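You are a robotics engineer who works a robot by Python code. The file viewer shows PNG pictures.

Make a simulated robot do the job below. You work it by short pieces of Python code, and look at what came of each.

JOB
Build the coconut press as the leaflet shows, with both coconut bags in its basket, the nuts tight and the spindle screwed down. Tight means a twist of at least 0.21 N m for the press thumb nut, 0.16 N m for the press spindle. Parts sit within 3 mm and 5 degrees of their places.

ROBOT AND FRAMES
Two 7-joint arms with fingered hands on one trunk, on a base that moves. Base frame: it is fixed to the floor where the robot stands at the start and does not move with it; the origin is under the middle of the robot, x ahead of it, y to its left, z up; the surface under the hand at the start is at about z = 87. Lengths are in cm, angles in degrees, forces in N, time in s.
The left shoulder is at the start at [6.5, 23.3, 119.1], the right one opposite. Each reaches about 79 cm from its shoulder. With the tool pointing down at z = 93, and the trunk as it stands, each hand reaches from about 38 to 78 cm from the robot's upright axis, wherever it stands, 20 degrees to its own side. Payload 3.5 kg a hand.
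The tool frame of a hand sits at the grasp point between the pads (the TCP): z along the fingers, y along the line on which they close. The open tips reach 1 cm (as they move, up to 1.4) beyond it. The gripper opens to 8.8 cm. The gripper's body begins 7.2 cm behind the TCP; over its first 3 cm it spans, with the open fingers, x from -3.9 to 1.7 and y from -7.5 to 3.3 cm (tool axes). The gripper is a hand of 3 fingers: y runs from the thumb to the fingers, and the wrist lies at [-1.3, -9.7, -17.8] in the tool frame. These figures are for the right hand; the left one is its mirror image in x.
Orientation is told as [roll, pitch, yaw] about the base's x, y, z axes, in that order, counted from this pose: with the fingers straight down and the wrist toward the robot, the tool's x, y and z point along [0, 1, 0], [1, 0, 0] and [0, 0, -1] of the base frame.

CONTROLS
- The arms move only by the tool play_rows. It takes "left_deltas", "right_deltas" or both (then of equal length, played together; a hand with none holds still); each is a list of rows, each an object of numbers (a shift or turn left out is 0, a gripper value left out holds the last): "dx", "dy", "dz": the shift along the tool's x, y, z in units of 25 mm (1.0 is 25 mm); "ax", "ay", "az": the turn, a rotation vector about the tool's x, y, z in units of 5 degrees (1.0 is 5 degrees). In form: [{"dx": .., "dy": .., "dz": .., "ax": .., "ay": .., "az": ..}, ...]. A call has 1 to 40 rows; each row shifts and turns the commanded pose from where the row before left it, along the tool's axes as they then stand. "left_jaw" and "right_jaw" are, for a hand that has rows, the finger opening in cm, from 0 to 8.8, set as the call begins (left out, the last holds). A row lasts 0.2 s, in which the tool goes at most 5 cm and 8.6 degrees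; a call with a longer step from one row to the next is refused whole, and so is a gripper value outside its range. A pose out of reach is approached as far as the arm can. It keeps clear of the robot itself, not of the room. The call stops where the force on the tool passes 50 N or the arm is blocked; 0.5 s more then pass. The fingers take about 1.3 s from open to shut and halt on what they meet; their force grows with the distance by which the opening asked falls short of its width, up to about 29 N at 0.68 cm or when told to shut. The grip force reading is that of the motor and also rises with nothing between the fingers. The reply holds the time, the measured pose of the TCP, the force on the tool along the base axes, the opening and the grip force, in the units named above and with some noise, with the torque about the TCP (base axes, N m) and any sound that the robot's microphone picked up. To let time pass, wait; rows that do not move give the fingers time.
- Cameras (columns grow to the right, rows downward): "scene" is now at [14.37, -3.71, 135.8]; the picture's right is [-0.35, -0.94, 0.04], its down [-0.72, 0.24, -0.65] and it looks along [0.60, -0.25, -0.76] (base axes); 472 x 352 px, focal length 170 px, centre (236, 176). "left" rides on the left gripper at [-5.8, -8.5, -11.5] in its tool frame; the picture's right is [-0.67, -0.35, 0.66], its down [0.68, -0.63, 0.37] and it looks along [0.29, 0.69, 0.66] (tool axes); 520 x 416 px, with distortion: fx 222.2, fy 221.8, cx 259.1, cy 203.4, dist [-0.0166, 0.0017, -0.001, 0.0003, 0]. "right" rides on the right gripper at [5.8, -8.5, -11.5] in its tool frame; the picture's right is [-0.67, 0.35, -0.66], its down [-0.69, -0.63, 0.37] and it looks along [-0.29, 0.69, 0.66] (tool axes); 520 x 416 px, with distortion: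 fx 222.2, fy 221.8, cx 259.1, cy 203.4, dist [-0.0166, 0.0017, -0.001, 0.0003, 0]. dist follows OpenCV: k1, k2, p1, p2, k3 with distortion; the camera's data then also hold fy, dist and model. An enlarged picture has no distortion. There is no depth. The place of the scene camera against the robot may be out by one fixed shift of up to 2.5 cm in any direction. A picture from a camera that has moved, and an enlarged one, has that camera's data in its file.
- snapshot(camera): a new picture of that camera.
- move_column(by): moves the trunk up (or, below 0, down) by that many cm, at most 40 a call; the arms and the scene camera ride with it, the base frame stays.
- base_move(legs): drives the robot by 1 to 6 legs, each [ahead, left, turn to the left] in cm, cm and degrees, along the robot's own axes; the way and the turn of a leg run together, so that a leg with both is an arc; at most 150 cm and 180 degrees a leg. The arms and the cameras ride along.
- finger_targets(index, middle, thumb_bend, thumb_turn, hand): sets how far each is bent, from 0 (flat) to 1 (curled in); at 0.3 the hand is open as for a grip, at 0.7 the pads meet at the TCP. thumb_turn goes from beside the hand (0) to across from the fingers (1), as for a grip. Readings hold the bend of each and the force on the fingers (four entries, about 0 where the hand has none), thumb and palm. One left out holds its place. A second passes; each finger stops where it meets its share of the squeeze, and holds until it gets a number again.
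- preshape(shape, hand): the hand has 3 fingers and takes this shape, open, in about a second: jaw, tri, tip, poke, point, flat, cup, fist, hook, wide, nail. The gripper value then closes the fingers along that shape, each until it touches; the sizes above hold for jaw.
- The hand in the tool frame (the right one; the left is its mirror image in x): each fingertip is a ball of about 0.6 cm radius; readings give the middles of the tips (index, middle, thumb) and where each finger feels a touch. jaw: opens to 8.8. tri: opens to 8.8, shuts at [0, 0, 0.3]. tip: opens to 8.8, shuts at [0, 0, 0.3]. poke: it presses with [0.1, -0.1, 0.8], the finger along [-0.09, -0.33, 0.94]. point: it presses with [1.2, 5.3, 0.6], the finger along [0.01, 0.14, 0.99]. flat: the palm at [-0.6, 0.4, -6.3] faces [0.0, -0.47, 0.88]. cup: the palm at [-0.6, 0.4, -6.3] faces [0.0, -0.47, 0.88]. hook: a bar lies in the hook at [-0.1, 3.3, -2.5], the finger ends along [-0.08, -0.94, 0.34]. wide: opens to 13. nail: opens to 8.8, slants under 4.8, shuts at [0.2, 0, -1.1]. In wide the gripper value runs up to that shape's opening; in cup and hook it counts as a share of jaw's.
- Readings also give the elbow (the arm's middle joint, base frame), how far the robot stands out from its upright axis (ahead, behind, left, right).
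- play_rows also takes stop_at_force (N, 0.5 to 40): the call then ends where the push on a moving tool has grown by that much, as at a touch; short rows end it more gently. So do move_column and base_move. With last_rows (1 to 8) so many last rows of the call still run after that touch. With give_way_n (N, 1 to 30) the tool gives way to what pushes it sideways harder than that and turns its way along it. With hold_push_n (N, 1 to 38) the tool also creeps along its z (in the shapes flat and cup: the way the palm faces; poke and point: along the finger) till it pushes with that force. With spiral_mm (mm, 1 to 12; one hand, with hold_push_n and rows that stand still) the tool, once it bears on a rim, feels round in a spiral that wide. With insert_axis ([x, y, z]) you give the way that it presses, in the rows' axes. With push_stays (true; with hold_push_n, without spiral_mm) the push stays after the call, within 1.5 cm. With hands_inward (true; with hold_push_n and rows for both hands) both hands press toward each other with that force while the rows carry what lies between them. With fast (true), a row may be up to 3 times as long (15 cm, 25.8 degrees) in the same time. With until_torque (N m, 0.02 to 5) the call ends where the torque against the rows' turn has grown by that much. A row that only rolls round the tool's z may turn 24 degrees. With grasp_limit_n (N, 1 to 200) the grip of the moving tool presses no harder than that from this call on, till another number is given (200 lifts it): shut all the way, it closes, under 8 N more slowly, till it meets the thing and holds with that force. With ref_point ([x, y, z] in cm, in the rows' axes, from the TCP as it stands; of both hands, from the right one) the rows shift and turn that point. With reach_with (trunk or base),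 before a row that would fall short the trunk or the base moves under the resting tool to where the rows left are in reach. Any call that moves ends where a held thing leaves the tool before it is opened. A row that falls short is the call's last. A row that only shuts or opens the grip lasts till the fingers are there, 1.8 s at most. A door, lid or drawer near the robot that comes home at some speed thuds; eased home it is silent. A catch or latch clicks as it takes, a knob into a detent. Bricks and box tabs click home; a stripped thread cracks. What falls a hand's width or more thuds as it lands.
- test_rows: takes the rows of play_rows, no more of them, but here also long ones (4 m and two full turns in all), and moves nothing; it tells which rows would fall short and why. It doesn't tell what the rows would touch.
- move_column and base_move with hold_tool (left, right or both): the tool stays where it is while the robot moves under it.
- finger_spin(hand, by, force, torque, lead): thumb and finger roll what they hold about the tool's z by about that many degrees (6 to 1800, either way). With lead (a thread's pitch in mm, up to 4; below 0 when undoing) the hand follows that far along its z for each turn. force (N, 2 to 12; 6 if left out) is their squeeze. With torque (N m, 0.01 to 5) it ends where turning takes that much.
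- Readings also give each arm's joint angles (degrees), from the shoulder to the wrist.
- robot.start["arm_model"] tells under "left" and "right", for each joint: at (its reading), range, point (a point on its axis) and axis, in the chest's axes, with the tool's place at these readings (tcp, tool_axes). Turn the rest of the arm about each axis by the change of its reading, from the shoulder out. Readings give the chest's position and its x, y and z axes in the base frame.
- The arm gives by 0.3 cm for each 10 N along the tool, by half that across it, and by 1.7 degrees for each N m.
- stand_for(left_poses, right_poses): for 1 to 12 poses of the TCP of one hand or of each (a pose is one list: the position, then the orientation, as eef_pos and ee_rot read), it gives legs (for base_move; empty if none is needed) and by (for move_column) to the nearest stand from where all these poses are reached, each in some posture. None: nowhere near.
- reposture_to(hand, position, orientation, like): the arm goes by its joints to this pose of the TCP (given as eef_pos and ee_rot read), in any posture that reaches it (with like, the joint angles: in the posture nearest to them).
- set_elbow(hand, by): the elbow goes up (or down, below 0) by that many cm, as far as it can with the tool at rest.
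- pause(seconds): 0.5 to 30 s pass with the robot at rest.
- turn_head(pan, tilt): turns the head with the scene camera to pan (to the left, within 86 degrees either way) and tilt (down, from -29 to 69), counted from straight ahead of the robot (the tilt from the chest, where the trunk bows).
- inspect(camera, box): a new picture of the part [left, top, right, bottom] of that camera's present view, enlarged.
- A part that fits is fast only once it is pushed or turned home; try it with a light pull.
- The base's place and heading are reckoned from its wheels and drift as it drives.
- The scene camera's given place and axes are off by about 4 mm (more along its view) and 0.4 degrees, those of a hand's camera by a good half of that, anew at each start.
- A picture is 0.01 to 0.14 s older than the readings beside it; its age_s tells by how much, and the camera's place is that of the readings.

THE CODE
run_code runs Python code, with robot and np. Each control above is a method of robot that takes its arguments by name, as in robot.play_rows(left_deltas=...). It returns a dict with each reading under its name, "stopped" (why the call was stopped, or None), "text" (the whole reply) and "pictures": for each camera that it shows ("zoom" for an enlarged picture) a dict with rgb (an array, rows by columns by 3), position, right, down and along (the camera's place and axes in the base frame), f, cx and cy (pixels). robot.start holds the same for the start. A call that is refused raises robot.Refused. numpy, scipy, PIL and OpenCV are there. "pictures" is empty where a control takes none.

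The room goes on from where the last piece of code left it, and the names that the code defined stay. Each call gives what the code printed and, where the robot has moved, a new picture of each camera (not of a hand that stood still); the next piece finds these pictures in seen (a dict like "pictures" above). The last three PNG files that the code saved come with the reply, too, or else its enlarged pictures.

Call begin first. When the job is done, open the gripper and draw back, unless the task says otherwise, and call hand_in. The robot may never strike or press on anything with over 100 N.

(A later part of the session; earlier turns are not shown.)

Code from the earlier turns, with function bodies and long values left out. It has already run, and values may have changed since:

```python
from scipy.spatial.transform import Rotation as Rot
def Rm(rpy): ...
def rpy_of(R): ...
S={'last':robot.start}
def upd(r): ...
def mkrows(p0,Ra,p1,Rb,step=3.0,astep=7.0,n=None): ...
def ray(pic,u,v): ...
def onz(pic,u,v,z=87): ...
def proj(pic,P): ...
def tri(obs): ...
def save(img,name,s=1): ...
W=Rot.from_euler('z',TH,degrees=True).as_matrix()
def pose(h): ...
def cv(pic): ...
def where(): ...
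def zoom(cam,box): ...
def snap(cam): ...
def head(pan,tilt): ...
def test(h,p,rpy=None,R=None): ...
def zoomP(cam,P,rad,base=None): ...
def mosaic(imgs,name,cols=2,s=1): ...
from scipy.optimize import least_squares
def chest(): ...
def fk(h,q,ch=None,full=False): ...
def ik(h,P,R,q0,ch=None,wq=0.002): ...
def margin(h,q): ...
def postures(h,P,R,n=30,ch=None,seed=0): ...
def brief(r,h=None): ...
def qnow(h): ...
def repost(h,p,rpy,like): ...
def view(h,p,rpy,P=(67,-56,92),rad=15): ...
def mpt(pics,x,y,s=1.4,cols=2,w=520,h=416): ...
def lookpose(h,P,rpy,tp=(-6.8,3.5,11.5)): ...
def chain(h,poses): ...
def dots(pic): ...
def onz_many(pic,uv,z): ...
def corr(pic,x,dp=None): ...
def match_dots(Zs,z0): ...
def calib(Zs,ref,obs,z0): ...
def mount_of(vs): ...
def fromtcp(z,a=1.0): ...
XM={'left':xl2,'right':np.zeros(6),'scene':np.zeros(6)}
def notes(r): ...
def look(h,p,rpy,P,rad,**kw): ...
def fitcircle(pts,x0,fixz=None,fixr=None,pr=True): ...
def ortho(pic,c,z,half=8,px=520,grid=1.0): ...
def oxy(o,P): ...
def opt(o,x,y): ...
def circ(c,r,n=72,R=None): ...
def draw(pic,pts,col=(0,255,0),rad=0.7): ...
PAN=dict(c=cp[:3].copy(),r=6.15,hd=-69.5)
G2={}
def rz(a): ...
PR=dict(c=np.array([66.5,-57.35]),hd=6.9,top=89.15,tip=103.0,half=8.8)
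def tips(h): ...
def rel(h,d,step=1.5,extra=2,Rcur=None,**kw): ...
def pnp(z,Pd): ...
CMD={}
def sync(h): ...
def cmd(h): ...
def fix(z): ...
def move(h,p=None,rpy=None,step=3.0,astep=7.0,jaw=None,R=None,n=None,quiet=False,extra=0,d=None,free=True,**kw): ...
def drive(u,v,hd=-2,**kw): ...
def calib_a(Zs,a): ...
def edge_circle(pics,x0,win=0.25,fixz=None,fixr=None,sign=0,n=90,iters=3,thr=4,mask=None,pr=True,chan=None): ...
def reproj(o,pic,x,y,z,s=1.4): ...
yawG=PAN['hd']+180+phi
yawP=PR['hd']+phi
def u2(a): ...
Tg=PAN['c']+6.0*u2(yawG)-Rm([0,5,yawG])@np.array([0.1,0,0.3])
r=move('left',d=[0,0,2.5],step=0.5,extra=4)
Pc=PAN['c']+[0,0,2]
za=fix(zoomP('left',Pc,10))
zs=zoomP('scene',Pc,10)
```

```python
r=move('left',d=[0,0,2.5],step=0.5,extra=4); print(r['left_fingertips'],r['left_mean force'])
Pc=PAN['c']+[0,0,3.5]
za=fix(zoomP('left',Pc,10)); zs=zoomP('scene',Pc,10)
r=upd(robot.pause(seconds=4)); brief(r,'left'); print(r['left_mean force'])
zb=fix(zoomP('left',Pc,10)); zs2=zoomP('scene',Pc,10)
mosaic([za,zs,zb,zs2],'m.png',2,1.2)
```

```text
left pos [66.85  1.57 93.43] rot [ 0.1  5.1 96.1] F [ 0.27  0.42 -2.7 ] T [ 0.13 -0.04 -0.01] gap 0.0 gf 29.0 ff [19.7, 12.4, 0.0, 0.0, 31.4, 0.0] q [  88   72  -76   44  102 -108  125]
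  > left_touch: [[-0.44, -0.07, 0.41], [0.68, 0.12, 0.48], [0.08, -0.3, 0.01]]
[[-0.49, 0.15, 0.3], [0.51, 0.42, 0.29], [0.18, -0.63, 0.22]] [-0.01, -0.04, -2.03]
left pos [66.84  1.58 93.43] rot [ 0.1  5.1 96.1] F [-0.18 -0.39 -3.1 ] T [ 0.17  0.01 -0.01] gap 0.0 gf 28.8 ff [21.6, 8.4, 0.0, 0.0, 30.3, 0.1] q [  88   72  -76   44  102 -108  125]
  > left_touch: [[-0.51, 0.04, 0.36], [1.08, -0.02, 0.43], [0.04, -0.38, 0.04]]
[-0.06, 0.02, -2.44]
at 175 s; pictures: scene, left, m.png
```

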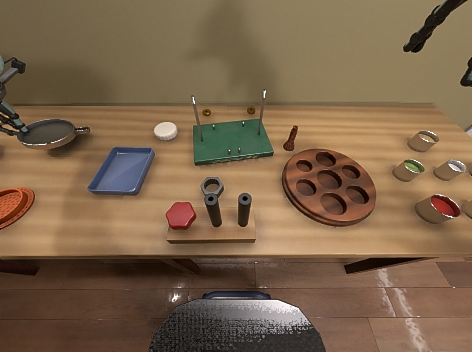

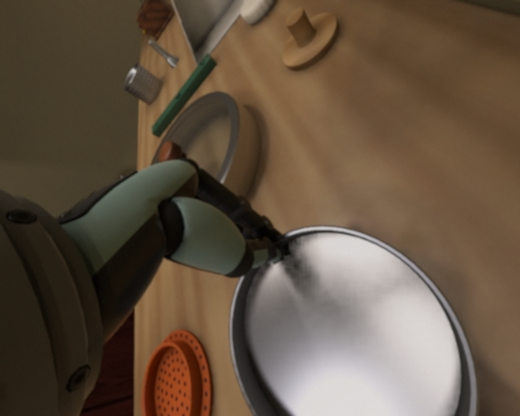

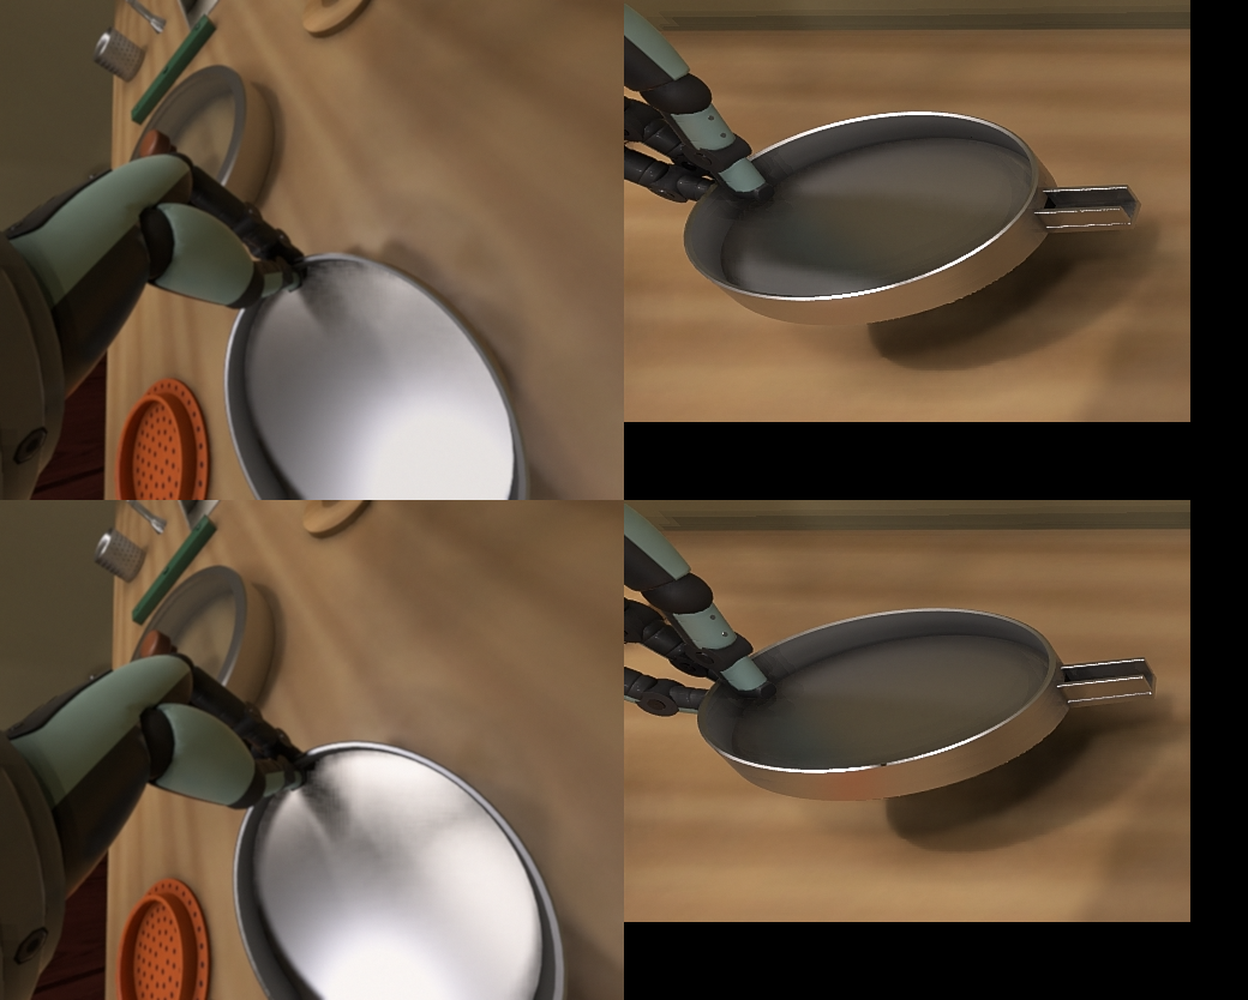

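```python
r=move('left',d=[0,0,-2],step=0.5,extra=0,quiet=True)
ims=[]
for i in range(8):
    r=upd(robot.pause(seconds=0.7)); print(r['left_fingertips'],r['left_finger forces'],r['left_mean force'],r['left_bend'])
    ims.append(snap('left')['rgb'][190:416,200:500])
mosaic(ims,'m.png',4,1.2)
```

```text
> left_touch: [[-0.41, -0.01, 0.43], [1.22, -0.02, 0.49], [0.08, -0.36, 0.01]]
[[-0.48, 0.23, 0.29], [0.91, 0.33, 0.38], [0.06, -0.6, 0.19]] [21.4, 10.7, 0.0, 0.1, 30.7, 0.1] [-0.01, -0.08, -2.43] [0.7, 0.71, 0.71, 1.0]
[[-0.48, 0.23, 0.29], [1.02, 0.41, 0.27], [0.14, -0.62, 0.22]] [20.9, 10.0, 0.1, 0.0, 30.6, 0.0] [-0.12, 0.35, -2.68] [0.7, 0.7, 0.71, 1.0]
[[-0.48, 0.23, 0.29], [1.14, 0.51, 0.28], [0.14, -0.62, 0.22]] [19.9, 10.1, 0.0, 0.1, 31.0, 0.0] [-0.31, 0.01, -2.4] [0.7, 0.7, 0.71, 1.0]
[[-0.48, 0.23, 0.29], [1.14, 0.51, 0.28], [0.14, -0.62, 0.22]] [19.7, 10.5, 0.0, 0.1, 31.0, 0.0] [0.07, 0.0, -2.35] [0.7, 0.7, 0.71, 1.0]
[[-0.48, 0.23, 0.29], [1.14, 0.51, 0.28], [0.14, -0.62, 0.22]] [19.8, 10.4, 0.0, 0.1, 31.1, 0.0] [-0.17, -0.02, -2.47] [0.7, 0.7, 0.71, 1.0]
[[-0.48, 0.23, 0.29], [0.77, 0.35, 0.31], [0.12, -0.58, 0.19]] [21.1, 10.3, 0.0, 0.0, 31.3, 0.0] [0.01, 0.19, -2.18] [0.7, 0.71, 0.71, 1.0]
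[[-0.48, 0.23, 0.29], [0.77, 0.35, 0.31], [0.12, -0.58, 0.19]] [21.2, 10.2, 0.1, 0.1, 31.3, 0.0] [0.44, -0.15, -2.57] [0.7, 0.71, 0.71, 1.0]
[[-0.48, 0.23, 0.29], [0.77, 0.35, 0.31], [0.12, -0.58, 0.19]] [21.3, 10.3, 0.1, 0.0, 31.3, 0.0] [-0.06, 0.12, -2.49] [0.7, 0.71, 0.71, 1.0]
at 182 s; pictures: scene, left, m.png
```

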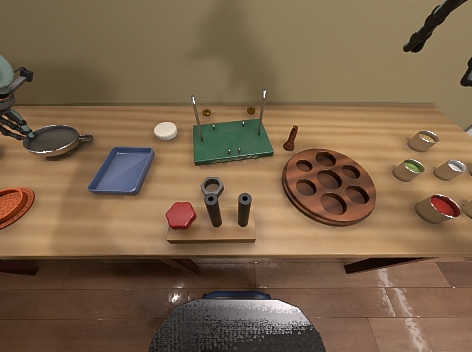

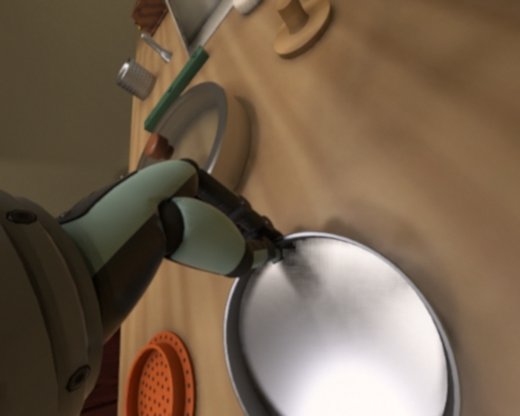

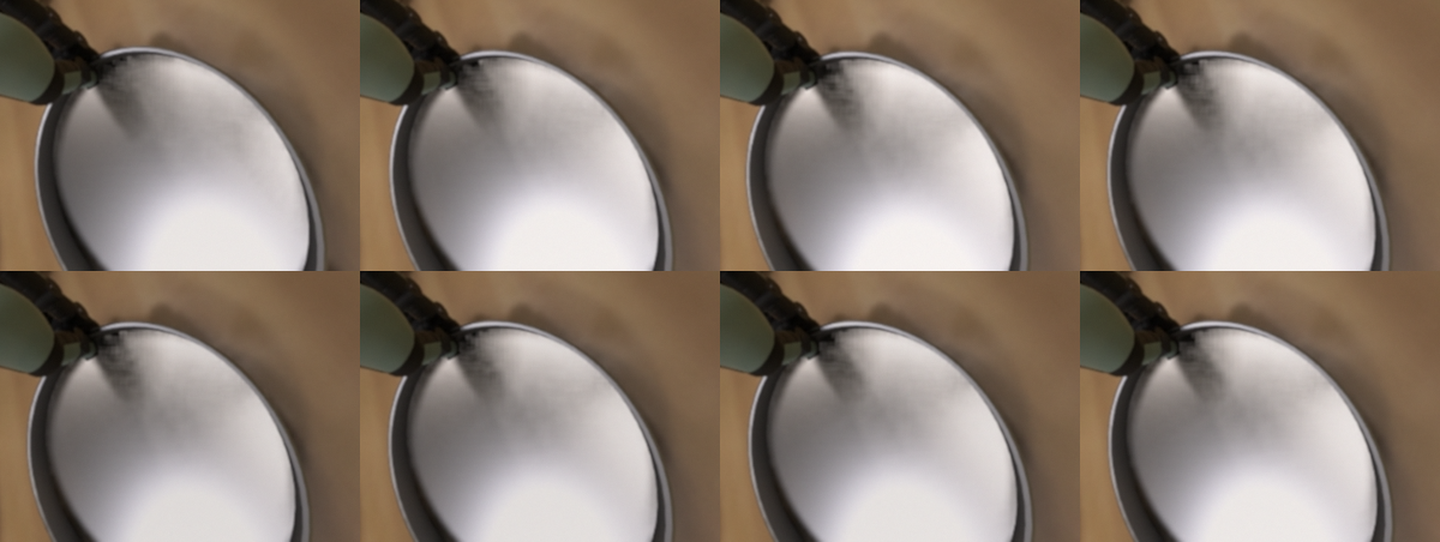

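```python
def mv(h,p=None,rpy=None,**kw):
    kw.setdefault('quiet',True); r=move(h,p,rpy,**kw)
    assert not r['stopped'] and 'out of reach' not in r['text'],'move ended early'
    return r
def notes(r):
    if r['stopped']: print('STOPPED',r['stopped'][:110])
    std=('time:','left_','right_','trunk travel','robot x','stands out','chest ','head pan','stopped in')
    for l in r['text'].split('\n'):
        if not l.startswith(std) and 'joints allow' not in l: print('  >',l)
mv('left',[66,0,97],[0,5,96],step=1)
mv('left',[66,-25,98],[0,5,45],step=1.5,astep=3.5)
mv('left',[68,-33,109],[0,5,20],step=1.5,astep=3.5)
Tp=np.r_[PR['c'],0]+6.0*u2(yawP); print(Tp)
r=mv('left',[*Tp[:2],109],[0,5,yawP],step=1.5,astep=3.5,extra=3); brief(r,'left')
Pc=np.r_[PR['c'],107]
mosaic([zoomP('left',Pc,10),zoomP('scene',Pc-[0,0,8],16)],'m.png',2,1.3)
```

```text
[ 72.44 -58.2    0.  ]
  > heard: thud
left pos [ 72.44 -58.11 108.94] rot [ 0.1  5.1 -8.4] F [ 0.12  0.26 -0.1 ] T [-0.03  0.02 -0.02] gap 0.0 gf 28.8 ff [0.0, 0.0, 0.0, 0.0, 0.0, 0.0] q [ 114   30  -61   55  104 -104   75]
  > heard: thud
at 196 s; pictures: scene, left, m.png
```

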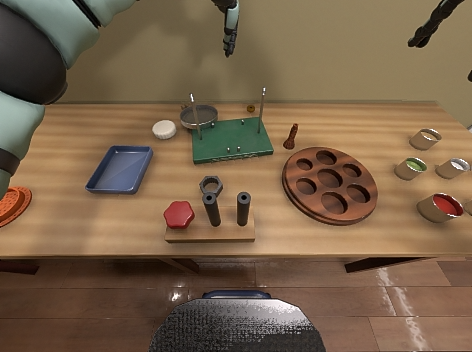

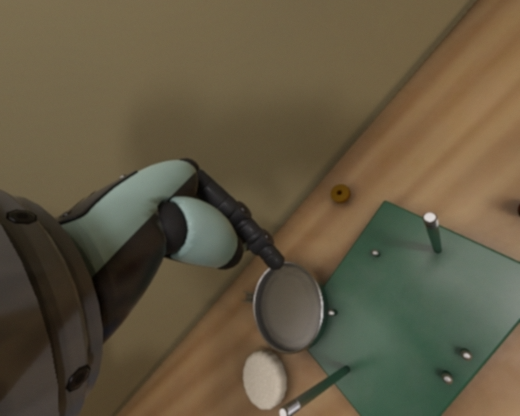

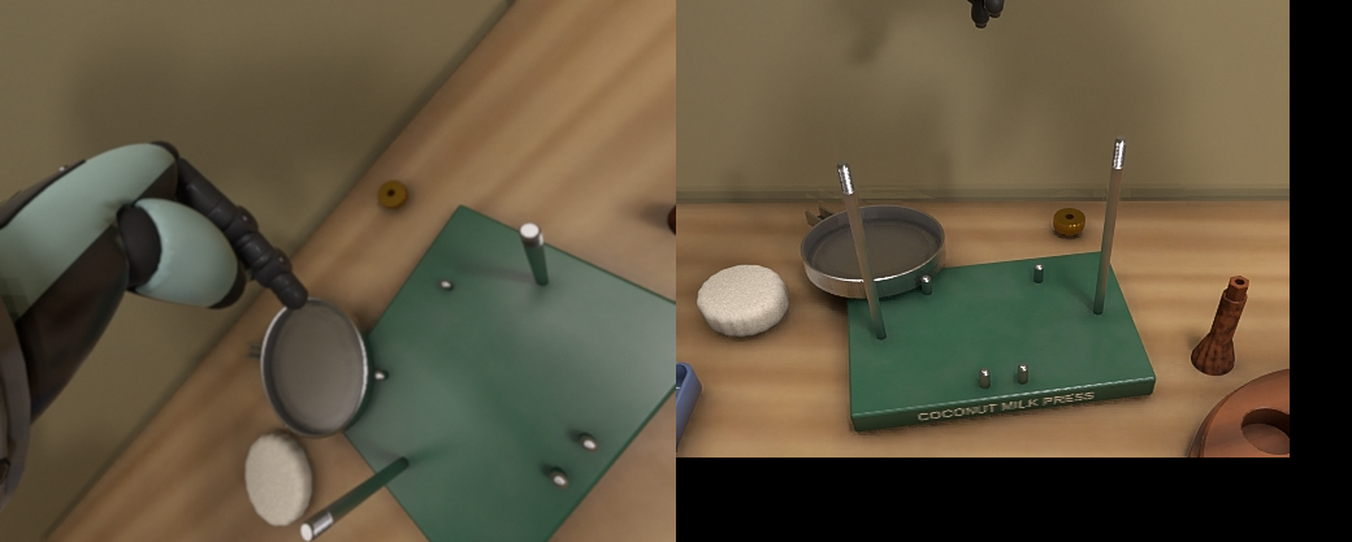

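```python
Pp=np.array([77.5,-46,89.5])
mv('left',[70,-45,110],[0,0,0],jaw=8.8)
PL=[(lookpose('left',Pp,o,tp),o) for o,tp in [([0,0,0],(-6,4,17)),([0,0,-40],(-7,4,17)),([0,5,45],(-6,0,18))]]
chain('left',PL)
Zp=[look('left',p,o,Pp,11) for p,o in PL]
mosaic(Zp+[zoomP('scene',Pp,10)],'m.png',2,1.4)
```

```text
[ 73.5 -40.  106.5] [0, 0, 0] [101.  56. -58.  78.  99. -99.  75.] 0.0 65
[ 78.94 -38.07 106.5 ] [0, 0, -40] [101.  43. -43.  38. 111. -95.   5.] 0.02 36
[ 74.37 -40.65 107.43] [0, 5, 45] [ 116.   43.  -80.   56.  114. -120.  122.] 0.01 44
at 205 s; pictures: scene, left, m.png
```

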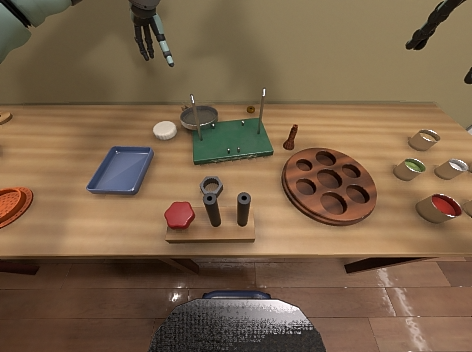

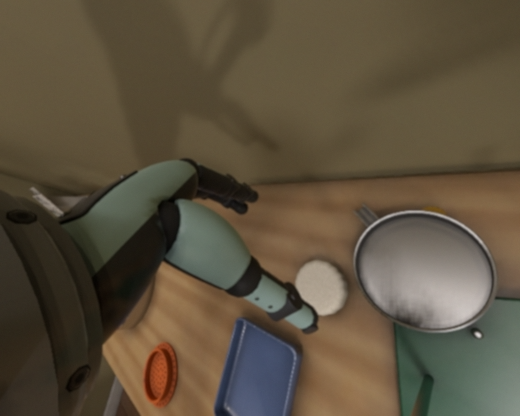

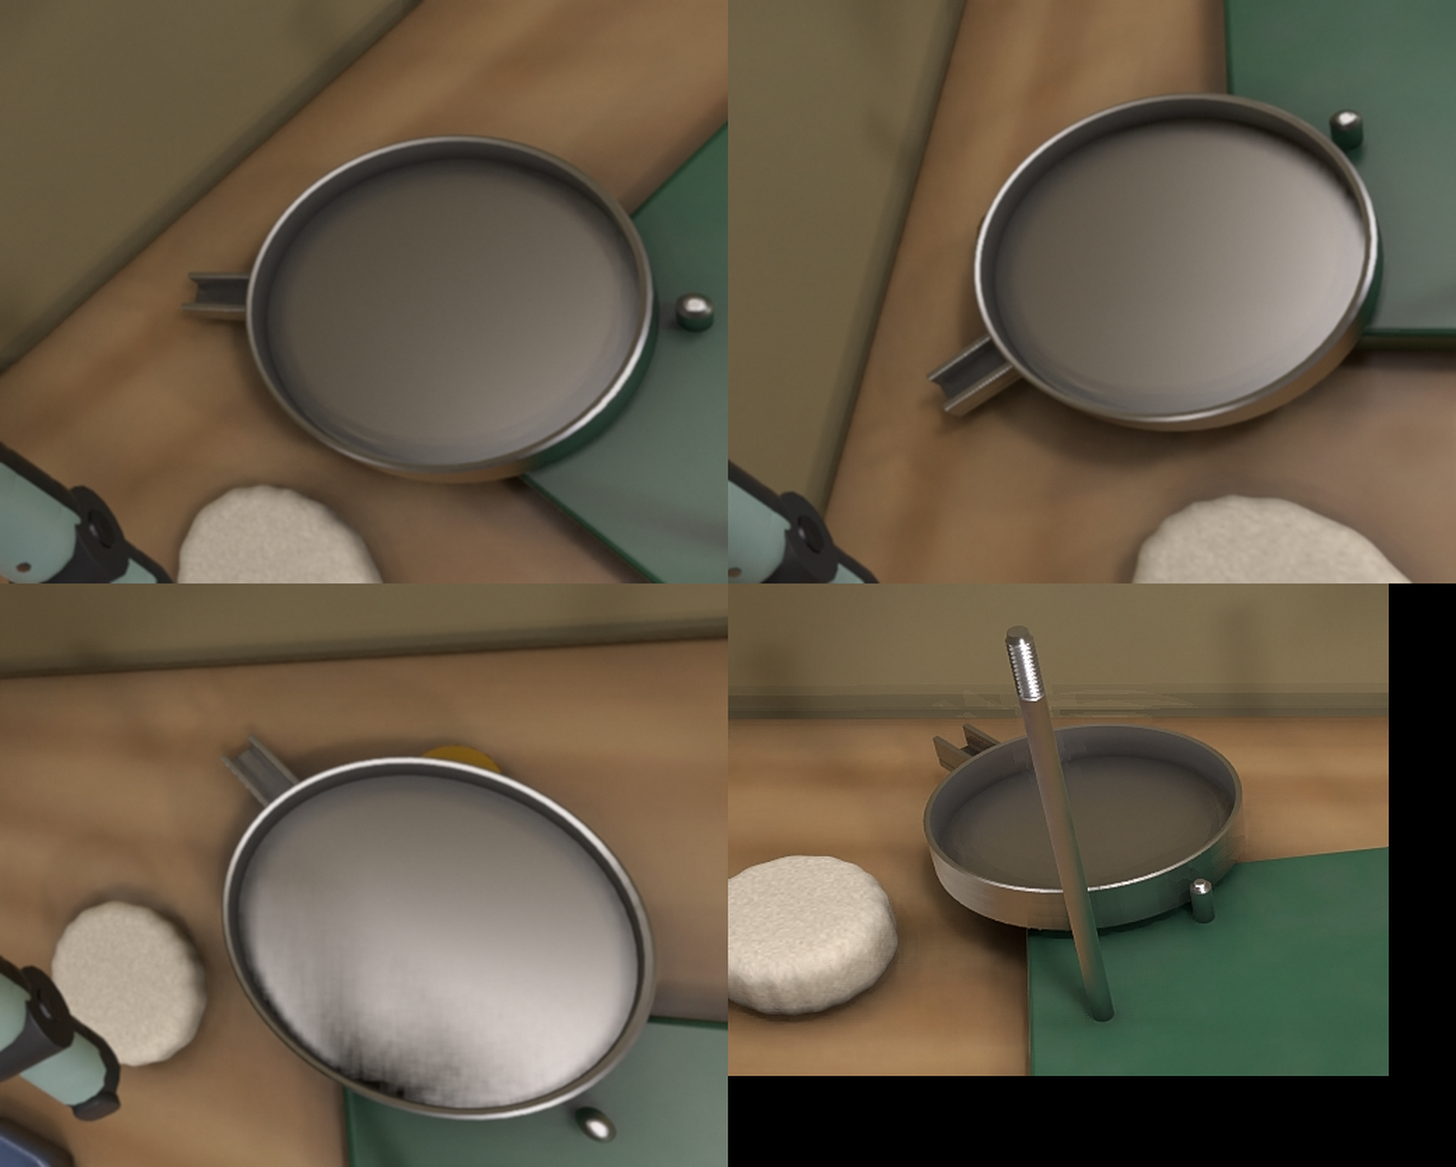

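```python
def tiltR(a,b): return Rot.from_rotvec(np.radians([a,b,0])).as_matrix()
def fit3(pts,x0,r,pr=True,prior=None):
    rays=[ray(*p) for p in pts]; O=np.array([o for o,d in rays]); D=np.array([d for o,d in rays])
    def f(x):
        n=tiltR(*x[3:5])[:,2]; t=((x[:3]-O)@n)/(D@n); res=np.linalg.norm(O+D*t[:,None]-x[:3],axis=1)-r
        return res if prior is None else np.r_[res,prior(x)]
    s=least_squares(f,x0,loss='soft_l1',f_scale=0.05)
    if pr: print('circle3',s.x,'rms',round(float(np.sqrt(np.mean(s.fun**2))),3))
    return s.x
cl=[(246,300),(275,215),(360,150),(450,136),(560,160),(630,220),(654,300),(600,420),(440,474),(330,445),(270,380),
(974,265),(1000,195),(1090,115),(1200,93),(1290,115),(1360,185),(1378,250),(1320,355),(1170,421),(1060,395),(1000,340),
(222,905),(245,830),(310,777),(410,757),(520,778),(620,870),(655,975),(620,1060),(540,1110),(460,1118),(330,1075),(250,995)]
x=fit3([mpt(Zp,*c) for c in cl],[76,-47,90.3,0,0],6.13)
a,e=tri([mpt(Zp,188,274),mpt(Zp,928,377),mpt(Zp,251,736)]); b,e2=tri([mpt(Zp,183,305),mpt(Zp,943,407),mpt(Zp,223,758)]); m=(a+b)/2-x[:3]
print(a,b,e,e2,'spout',np.degrees(np.arctan2(m[1],m[0])))
print('pinBL',tri([mpt(Zp,694,303),mpt(Zp,1346,119),mpt(Zp,600,1132)]))
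print('bag',fitcircle([mpt(Zp,*c) for c in [(52,965),(75,920),(120,900),(170,920),(200,975),(180,1045),(135,1065)]],[76,-37,88.6,3.2],fixz=88.6))
sc=zoomP('scene',[66,-45,88],30); 
for n,P in dict(tipL=G2['tipL'],tipR=G2['tipR'],pFL=G2['pFL'],pFR=G2['pFR'],pBL=G2['pBL'],pBR=G2['pBR'],nutR=G2['nutR']).items(): sc=draw(sc,[P],(255,0,0),1)
save(sc['rgb'],'m.png',2.5)
```

```text
circle3 [ 75.71 -47.23  90.67  -0.24   1.13] rms 0.095
[ 83.01 -41.35  89.71] [ 81.97 -40.26  89.8 ] [0.07, 0.02, 0.05] [0.01, 0.05, 0.05] spout 43.43160485015534
pinBL (array([ 70.55, -51.94,  90.71]), [0.06, 0.02, 0.07])
circle [ 71.34 -36.15  88.6    3.67] rms 0.044
bag [ 71.34 -36.15  88.6    3.67]
at 205 s; pictures: m.png
```

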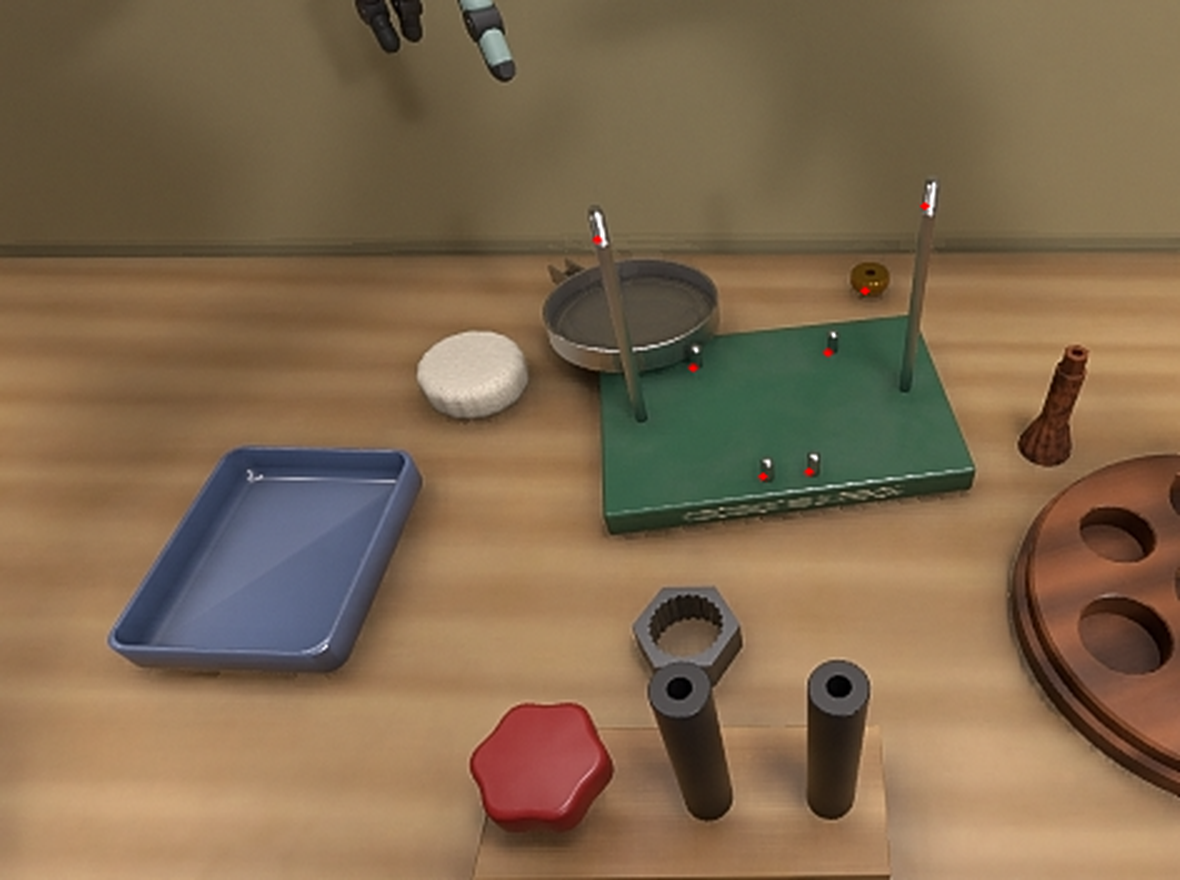

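```python
pts=[(597,211),(931,183),(767,461),(813,455),(695,347),(832,333),(870,272)]; PP=np.array([G2[k] for k in('tipL','tipR','pFL','pFR','pBL','pBR','nutR')])
s=least_squares(lambda x:np.r_[(proj(corr(sc,x),PP)-(np.array(pts)+.5)/2.5+.5).ravel(),x[3:]/0.4],np.zeros(6)); print(s.x,s.fun); XM['scene']=s.x
PAN['c']=x[:3].copy(); PAN['hd']=43.4
yawG=-45; oG=[0,-10,yawG]
Tg=PAN['c']+6.0*u2(yawG+180)-Rm(oG)@np.array([0.1,0,0.3]); print(Tg)
chain('left',[([*Tg[:2],100],oG),([*Tg[:2],90.2],oG),([73,-25,95],[0,-10,-30]),([68,-18,95],[0,-10,20]),([66,-16,95],[0,-10,90]),([66,-16,88.5],[0,-10,90])])
mv('left',[71,-38,108],oG,jaw=2.6)
mv('left',[*Tg[:2],97],oG,step=2)
r=mv('left',[*Tg[:2],92.5],oG,step=1,extra=1,stop_at_force=3); brief(r,'left')
z=fix(zoomP('left',Tg,9)); 
mosaic([draw(z,circ(PAN['c'],6.13,R=tiltR(*x[3:5]))),zoomP('scene',Tg+[0,0,7],14)],'m.png',2,1.3)
```

```text
[-0.24  0.7   0.88 -0.26  0.03 -0.2 ] [ 0.14  0.81  0.69 -1.11 -0.5  -0.88 -0.18 -0.34 -0.1   0.83  0.02  0.52 -0.26  0.46 -0.66  0.08 -0.5 ]
[ 71.36 -43.02  90.96]
[ 71.36 -43.02 100.  ] [0, -10, -45] [ 75.  53. -33.  85. 100. -80.  20.] 0.01 59
[ 71.36 -43.02  90.2 ] [0, -10, -45] [ 64.  50. -34.  86.  91. -70.  13.] 0.0 58
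[ 73 -25  95] [0, -10, -30] [ 59.  65. -24.  78. 101. -73.   8.] 0.0 63
[ 68 -18  95] [0, -10, 20] [ 49.  73. -20. 101.  71. -92.  80.] 0.01 43
[ 66 -16  95] [0, -10, 90] [  64.   19.   17.   80.   20. -158.  123.] 0.01 6
[ 66.  -16.   88.5] [0, -10, 90] [  57.   19.   13.   79.   20. -151.  126.] 0.0 13
left pos [ 71.45 -43.31  92.46] rot [  0.1 -10.4 -44.9] F [-0.27  0.43  0.6 ] T [-0.02  0.03 -0.03] gap 2.58 gf 0.0 ff [0.0, 0.1, 0.1, 0.0, 0.0, 0.1] q [ 70  56 -43  87  96 -64  15]
at 213 s; pictures: scene, left, m.png
```

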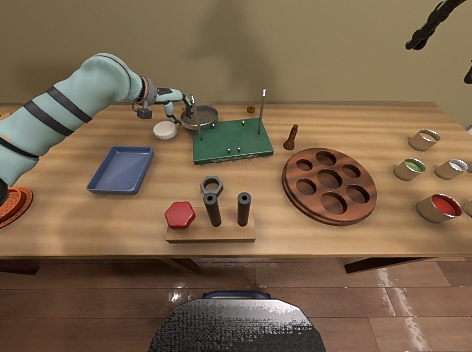

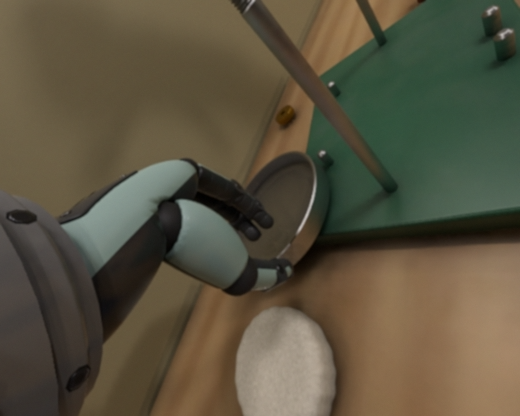

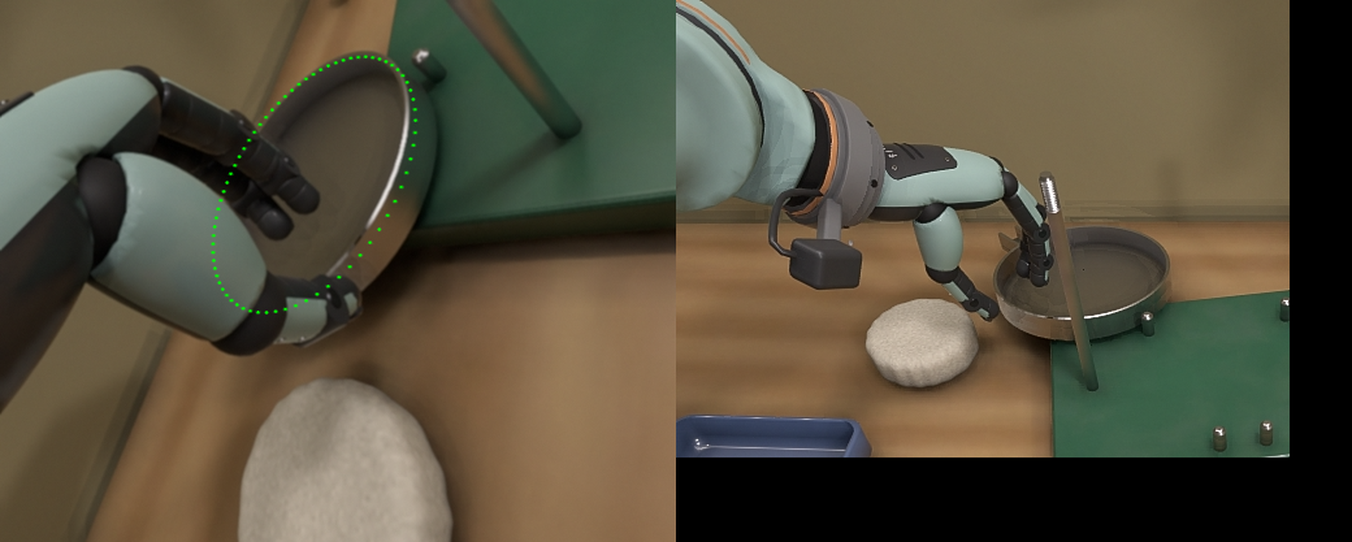

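```python
r=move('left',[*Tg[:2],90.25],oG,step=0.25,extra=1,stop_at_force=2); print(r['left_touch'] if 'left_touch' in r else None)
if r['stopped'] or max(r['left_finger forces'])>0.3: move('left',d=[0,0,0.15],quiet=True)
r=move('left',jaw=0,extra=8,free=False); print(r['left_fingertips'],r.get('left_touch'))
z0=zoomP('scene',PAN['c']+[0,0,2],9); l0=zoomP('left',PAN['c'],9)
r=move('left',d=[0,0,1.5],step=0.3,extra=4); print(r['left_fingertips'],r.get('left_touch'),r['left_mean force'])
mosaic([l0,z0,zoomP('left',PAN['c']+[0,0,1.5],9),zoomP('scene',PAN['c']+[0,0,2],9)],'m.png',2,1.2)
```

```text
left pos [ 71.21 -43.04  90.34] rot [ -0.2  -9.9 -44.9] F [ 0.22 -0.02  1.1 ] T [-0.02  0.   -0.02] gap 2.58 gf 0.0 ff [1.5, 0.0, 0.0, 0.0, 0.0, 0.0] q [ 68  55 -43  87  94 -63  13]
[[-0.84, 1.98, 1.02], None, None]
left pos [ 71.29 -43.06  90.57] rot [ -0.2 -10.  -44.9] F [-0.13 -1.65  3.6 ] T [-0.03 -0.03 -0.03] gap 0.03 gf 29.0 ff [21.3, 14.8, 0.0, 0.0, 26.1, 0.0] q [ 68  55 -43  87  95 -63  13]
[[-0.51, 0.36, 0.29], [0.94, 0.48, 0.29], [-0.11, -0.46, 0.17]] [[-0.63, 0.32, 0.37], [0.73, 0.19, 0.48], [0.0, -0.05, 0.36]]
left pos [ 71.24 -42.9   91.95] rot [ -0.3  -9.6 -44.9] F [-0.2  -0.61 -1.9 ] T [ 0.    0.05 -0.01] gap 0.03 gf 28.5 ff [17.6, 11.9, 0.1, 0.1, 27.9, 0.0] q [ 70  56 -43  87  96 -65  14]
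[[-0.49, 0.54, 0.26], [1.06, 0.47, 0.31], [-0.11, -0.46, 0.17]] [[-0.43, 0.13, 0.23], [1.05, 0.25, 0.34], [-0.03, -0.08, 0.32]] [-0.05, -0.21, -1.66]
at 220 s; pictures: scene, left, m.png
```

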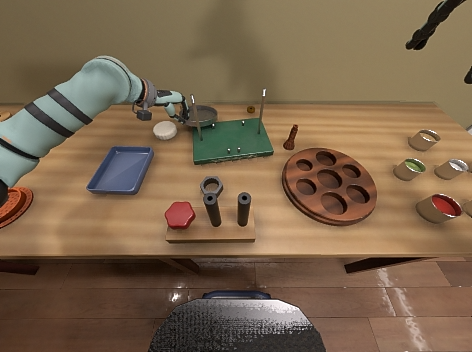

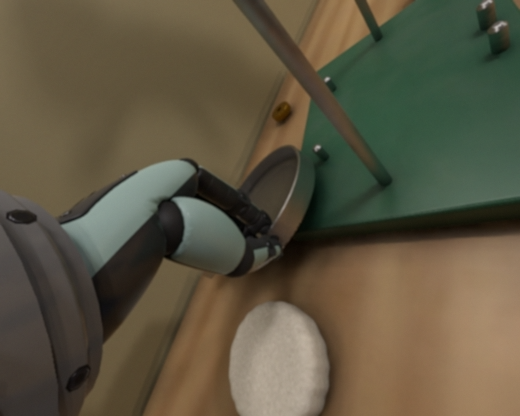

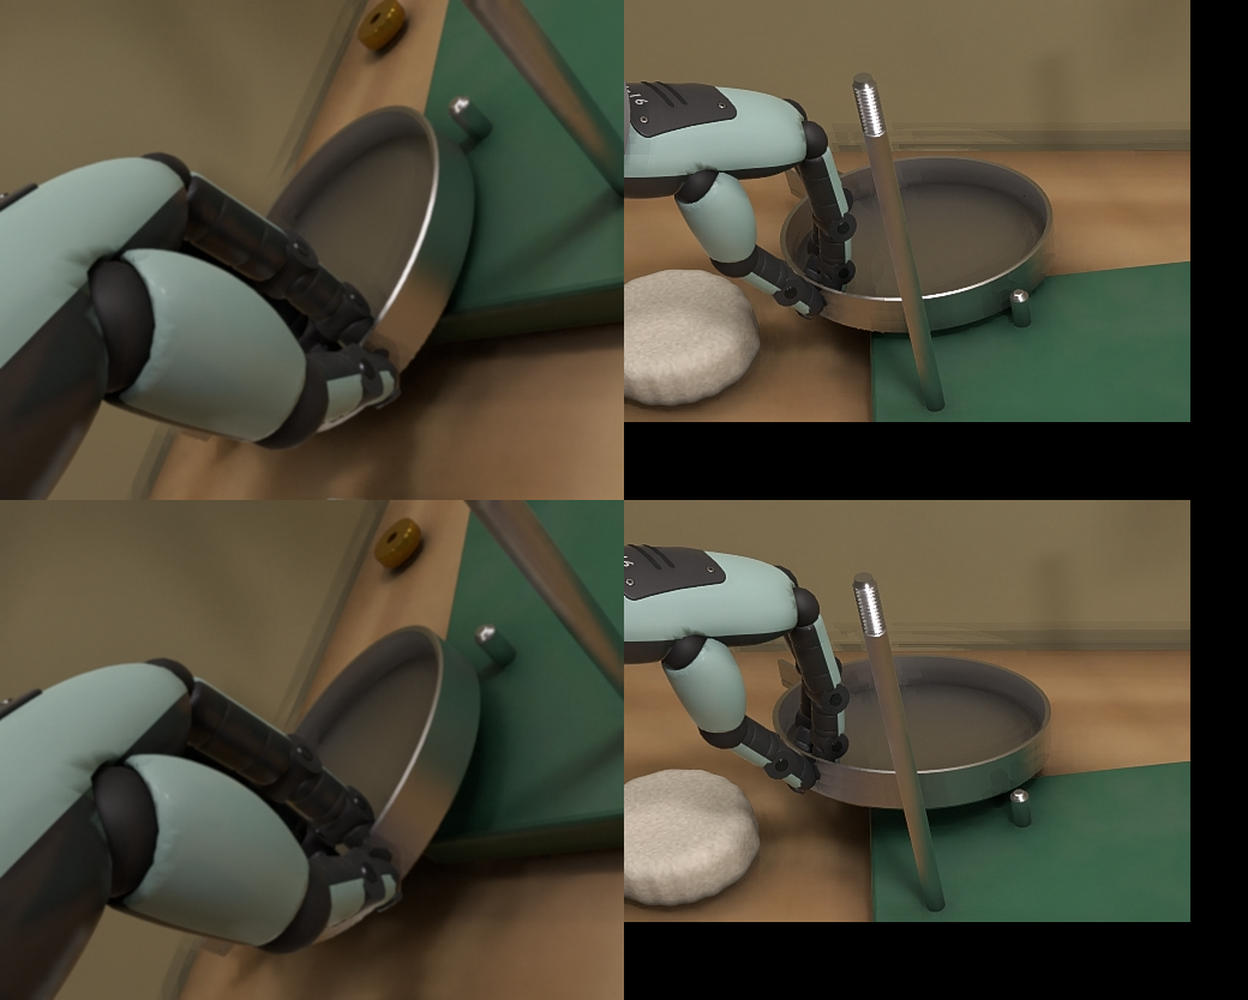

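```python
r=move('left',d=[0,0,0.7],rpy=[0,-18,-45],step=0.3,astep=1.5,extra=4); print(r['left_fingertips'],r.get('left_touch'),r['left_mean force'])
a=[zoomP('left',PAN['c']+[0,0,2],9),zoomP('scene',PAN['c']+[0,0,2],9)]
r=upd(robot.pause(seconds=3)); print(r['left_fingertips'],r.get('left_touch'),r['left_mean force'],r['left_ft_torque'])
mosaic(a+[zoomP('left',PAN['c']+[0,0,2],9),zoomP('scene',PAN['c']+[0,0,2],9)],'m.png',2,1.2)
```

```text
left pos [ 71.42 -42.97  92.55] rot [  0.  -17.9 -45.1] F [-0.46 -0.49 -1.9 ] T [0.08 0.13 0.02] gap 0.03 gf 29.3 ff [19.5, 12.2, 0.0, 0.0, 31.1, 0.1] q [ 64  57 -38  91  92 -56  11]
[[-0.53, 0.58, 0.33], [1.05, 0.48, 0.51], [-0.08, -0.24, 0.18]] [[-0.58, 0.39, 0.07], [0.97, 0.22, 0.19], [0.01, -0.05, 0.29]] [0.07, -0.09, -2.07]
[[-0.53, 0.58, 0.33], [0.78, 0.51, 0.33], [-0.08, -0.24, 0.18]] [[-0.43, 0.38, -0.01], [0.8, 0.16, 0.17], [-0.1, -0.05, 0.29]] [-0.02, -0.16, -2.45] [0.1, 0.08, -0.02]
at 226 s; pictures: scene, left, m.png
```

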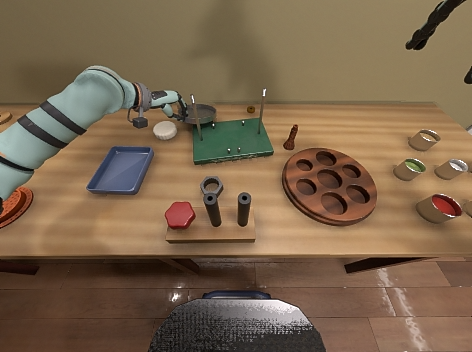

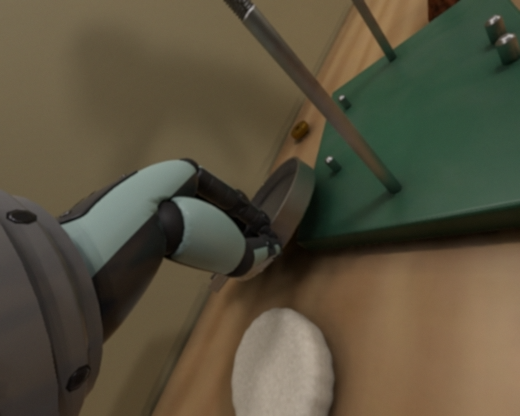

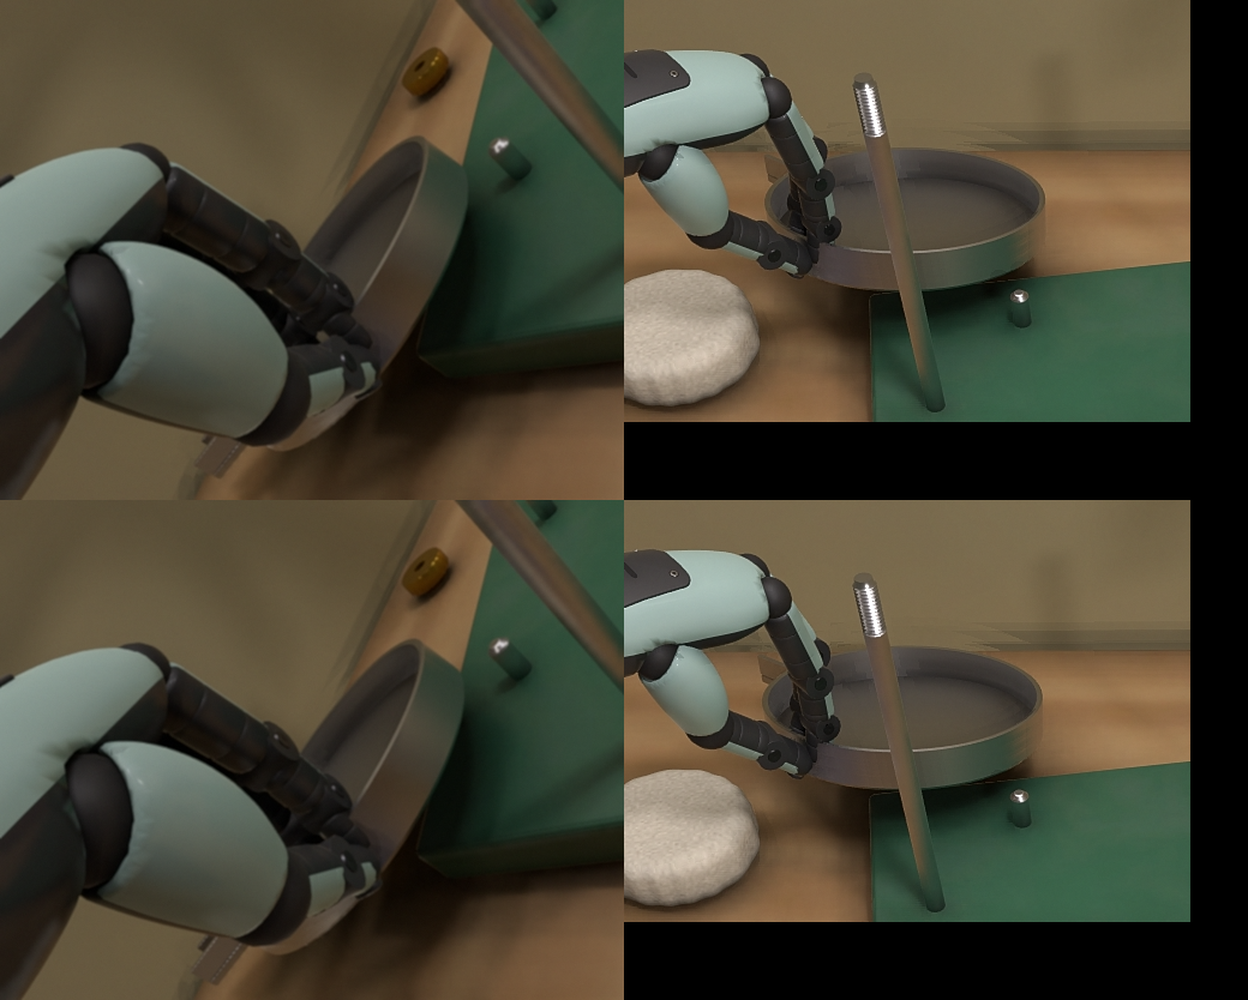

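```python
def ssnap():
    z=snap('scene'); z['cam']='scene'; return fix(z)
sc=ssnap()
for n,(u,v,z) in dict(blueBL=(110,147,89.8),blueBR=(153,147,89.8),blueFL=(86,190,89.8),blueFR=(137,192,89.8),bag=(165,127,89.2),hex=(211,184,89),slL=(210,196,100),slR=(244,196,100),slLfoot=(214,224,90),slRfoot=(242,224,90),spindle=(179,212,95),plate=(8,205,88),edge=(236,255,87.1),back=(236,103,87.1)).items(): print(n,onz(sc,u,v,z))
def chain(h,poses,q=None):
    q=qnow(h) if q is None else q
    for p,o in poses:
        q,e=ik(h,np.array(p,float),Rm(o),q,wq=0.004); pts=fk(h,q,full=True)[2]; print(np.array(p),o,np.round(q),round(e,2),round(margin(h,q).min()),'elb',np.round(pts[3]),'wr',np.round(pts[5]))
chain('left',[([71.4,-43,94],[0,-18,-45]),([72,-33,94],[0,-18,-30]),([70,-24,94],[0,-18,0]),([66,-18,94],[0,-18,30]),([62,-15,94],[0,-18,60]),([62,-15,94],[0,-18,80]),([62,-15,88.5],[0,-10,80])])
print(W@np.array(S['last']['left_elbow']))
```

```text
blueBL [ 62.28 -22.99  89.8 ]
blueBR [ 61.87 -35.24  89.8 ]
blueFL [ 48.07 -22.87  89.8 ]
blueFR [ 47.1 -35.1  89.8]
bag [ 71.37 -36.5   89.2 ]
hex [ 49.26 -52.29  89.  ]
slL [ 39.83 -53.87 100.  ]
slR [ 39.64 -59.46 100.  ]
slLfoot [ 38.69 -53.54  90.  ]
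slRfoot [ 38.48 -59.38  90.  ]
spindle [ 39.41 -47.53  95.  ]
plate [45.67 -4.72 88.  ]
edge [ 33.1  -57.94  87.1 ]
back [ 87.62 -59.9   87.1 ]
[ 71.4 -43.   94. ] [0, -18, -45] [ 66.  57. -38.  90.  93. -57.  11.] 0.0 54 elb [ 39. -15. 102.] wr [ 62. -32. 108.]
[ 72 -33  94] [0, -18, -30] [ 59.  67. -35.  93.  87. -54.  21.] 0.0 51 elb [ 35. -11. 103.] wr [ 60. -25. 108.]
[ 70 -24  94] [0, -18, 0] [ 49.  74. -27. 104.  63. -68.  64.] 0.01 40 elb [ 31.  -8. 103.] wr [ 55. -23. 108.]
[ 66 -18  94] [0, -18, 30] [ 46.  76. -26. 112.  61. -98. 102.] 0.01 32 elb [ 30.  -7. 104.] wr [ 53. -24. 108.]
[ 62 -15  94] [0, -18, 60] [  54.   75.  -35.  111.   82. -139.  147.] 0.01 25 elb [ 32.  -8. 105.] wr [ 54. -27. 108.]
[ 62 -15  94] [0, -18, 80] [ 112.   76. -111.  101.  105. -123.  172.] 0.07 0 elb [ 37. -13. 119.] wr [ 58. -29. 108.]
[ 62.  -15.   88.5] [0, -10, 80] [ 105.   76. -109.   99.  100. -111.  166.] 0.0 6 elb [ 37. -13. 117.] wr [ 59. -27. 104.]
[ 38.88 -14.89 101.58]
at 226 s; pictures: none, as the robot has not moved
```

```python
ims=[]
def stage(h,p,o,step=0.8,astep=2.5,minf=10,P=None):
    r=mv(h,p,o,step=step,astep=astep,extra=3)
    print(pose(h)[0],r.get(h+'_touch'),r[h+'_finger forces'],r[h+'_mean force'])
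    ims.append(zoomP('scene',pose(h)[0]+(Rm([0,0,o[2]])@[0,5,0] if P is None else P),11))
    assert max(r[h+'_finger forces'])>minf,'grip lost'
try:
    stage('left',[71.6,-42.5,94.2],[0,-18,-45],step=0.4)
    stage('left',[72,-33,94.2],[0,-18,-35])
    stage('left',[71,-23,94],[0,-18,-10])
finally: mosaic(ims,'m.png',3,1)
```

```text
[ 71.61 -42.48  94.1 ] [[-0.51, 0.41, -0.02], [0.84, 0.2, 0.27], [-0.02, -0.09, 0.33]] [18.7, 13.9, 0.0, 0.0, 32.2, 0.0] [0.05, -0.12, -2.5]
[ 72.07 -32.91  94.18] [[-0.51, 0.46, 0.03], [0.85, 0.19, 0.28], [-0.01, -0.04, 0.36]] [19.2, 13.5, 0.0, 0.1, 32.1, 0.0] [-0.24, 0.22, -2.23]
[ 71.08 -22.97  93.9 ] [[-0.48, 0.34, -0.04], [0.94, 0.1, 0.11], [-0.03, 0.03, 0.21]] [18.2, 14.5, 0.0, 0.0, 32.1, 0.1] [0.22, 0.07, -2.41]
at 234 s; pictures: scene, left, m.png
```

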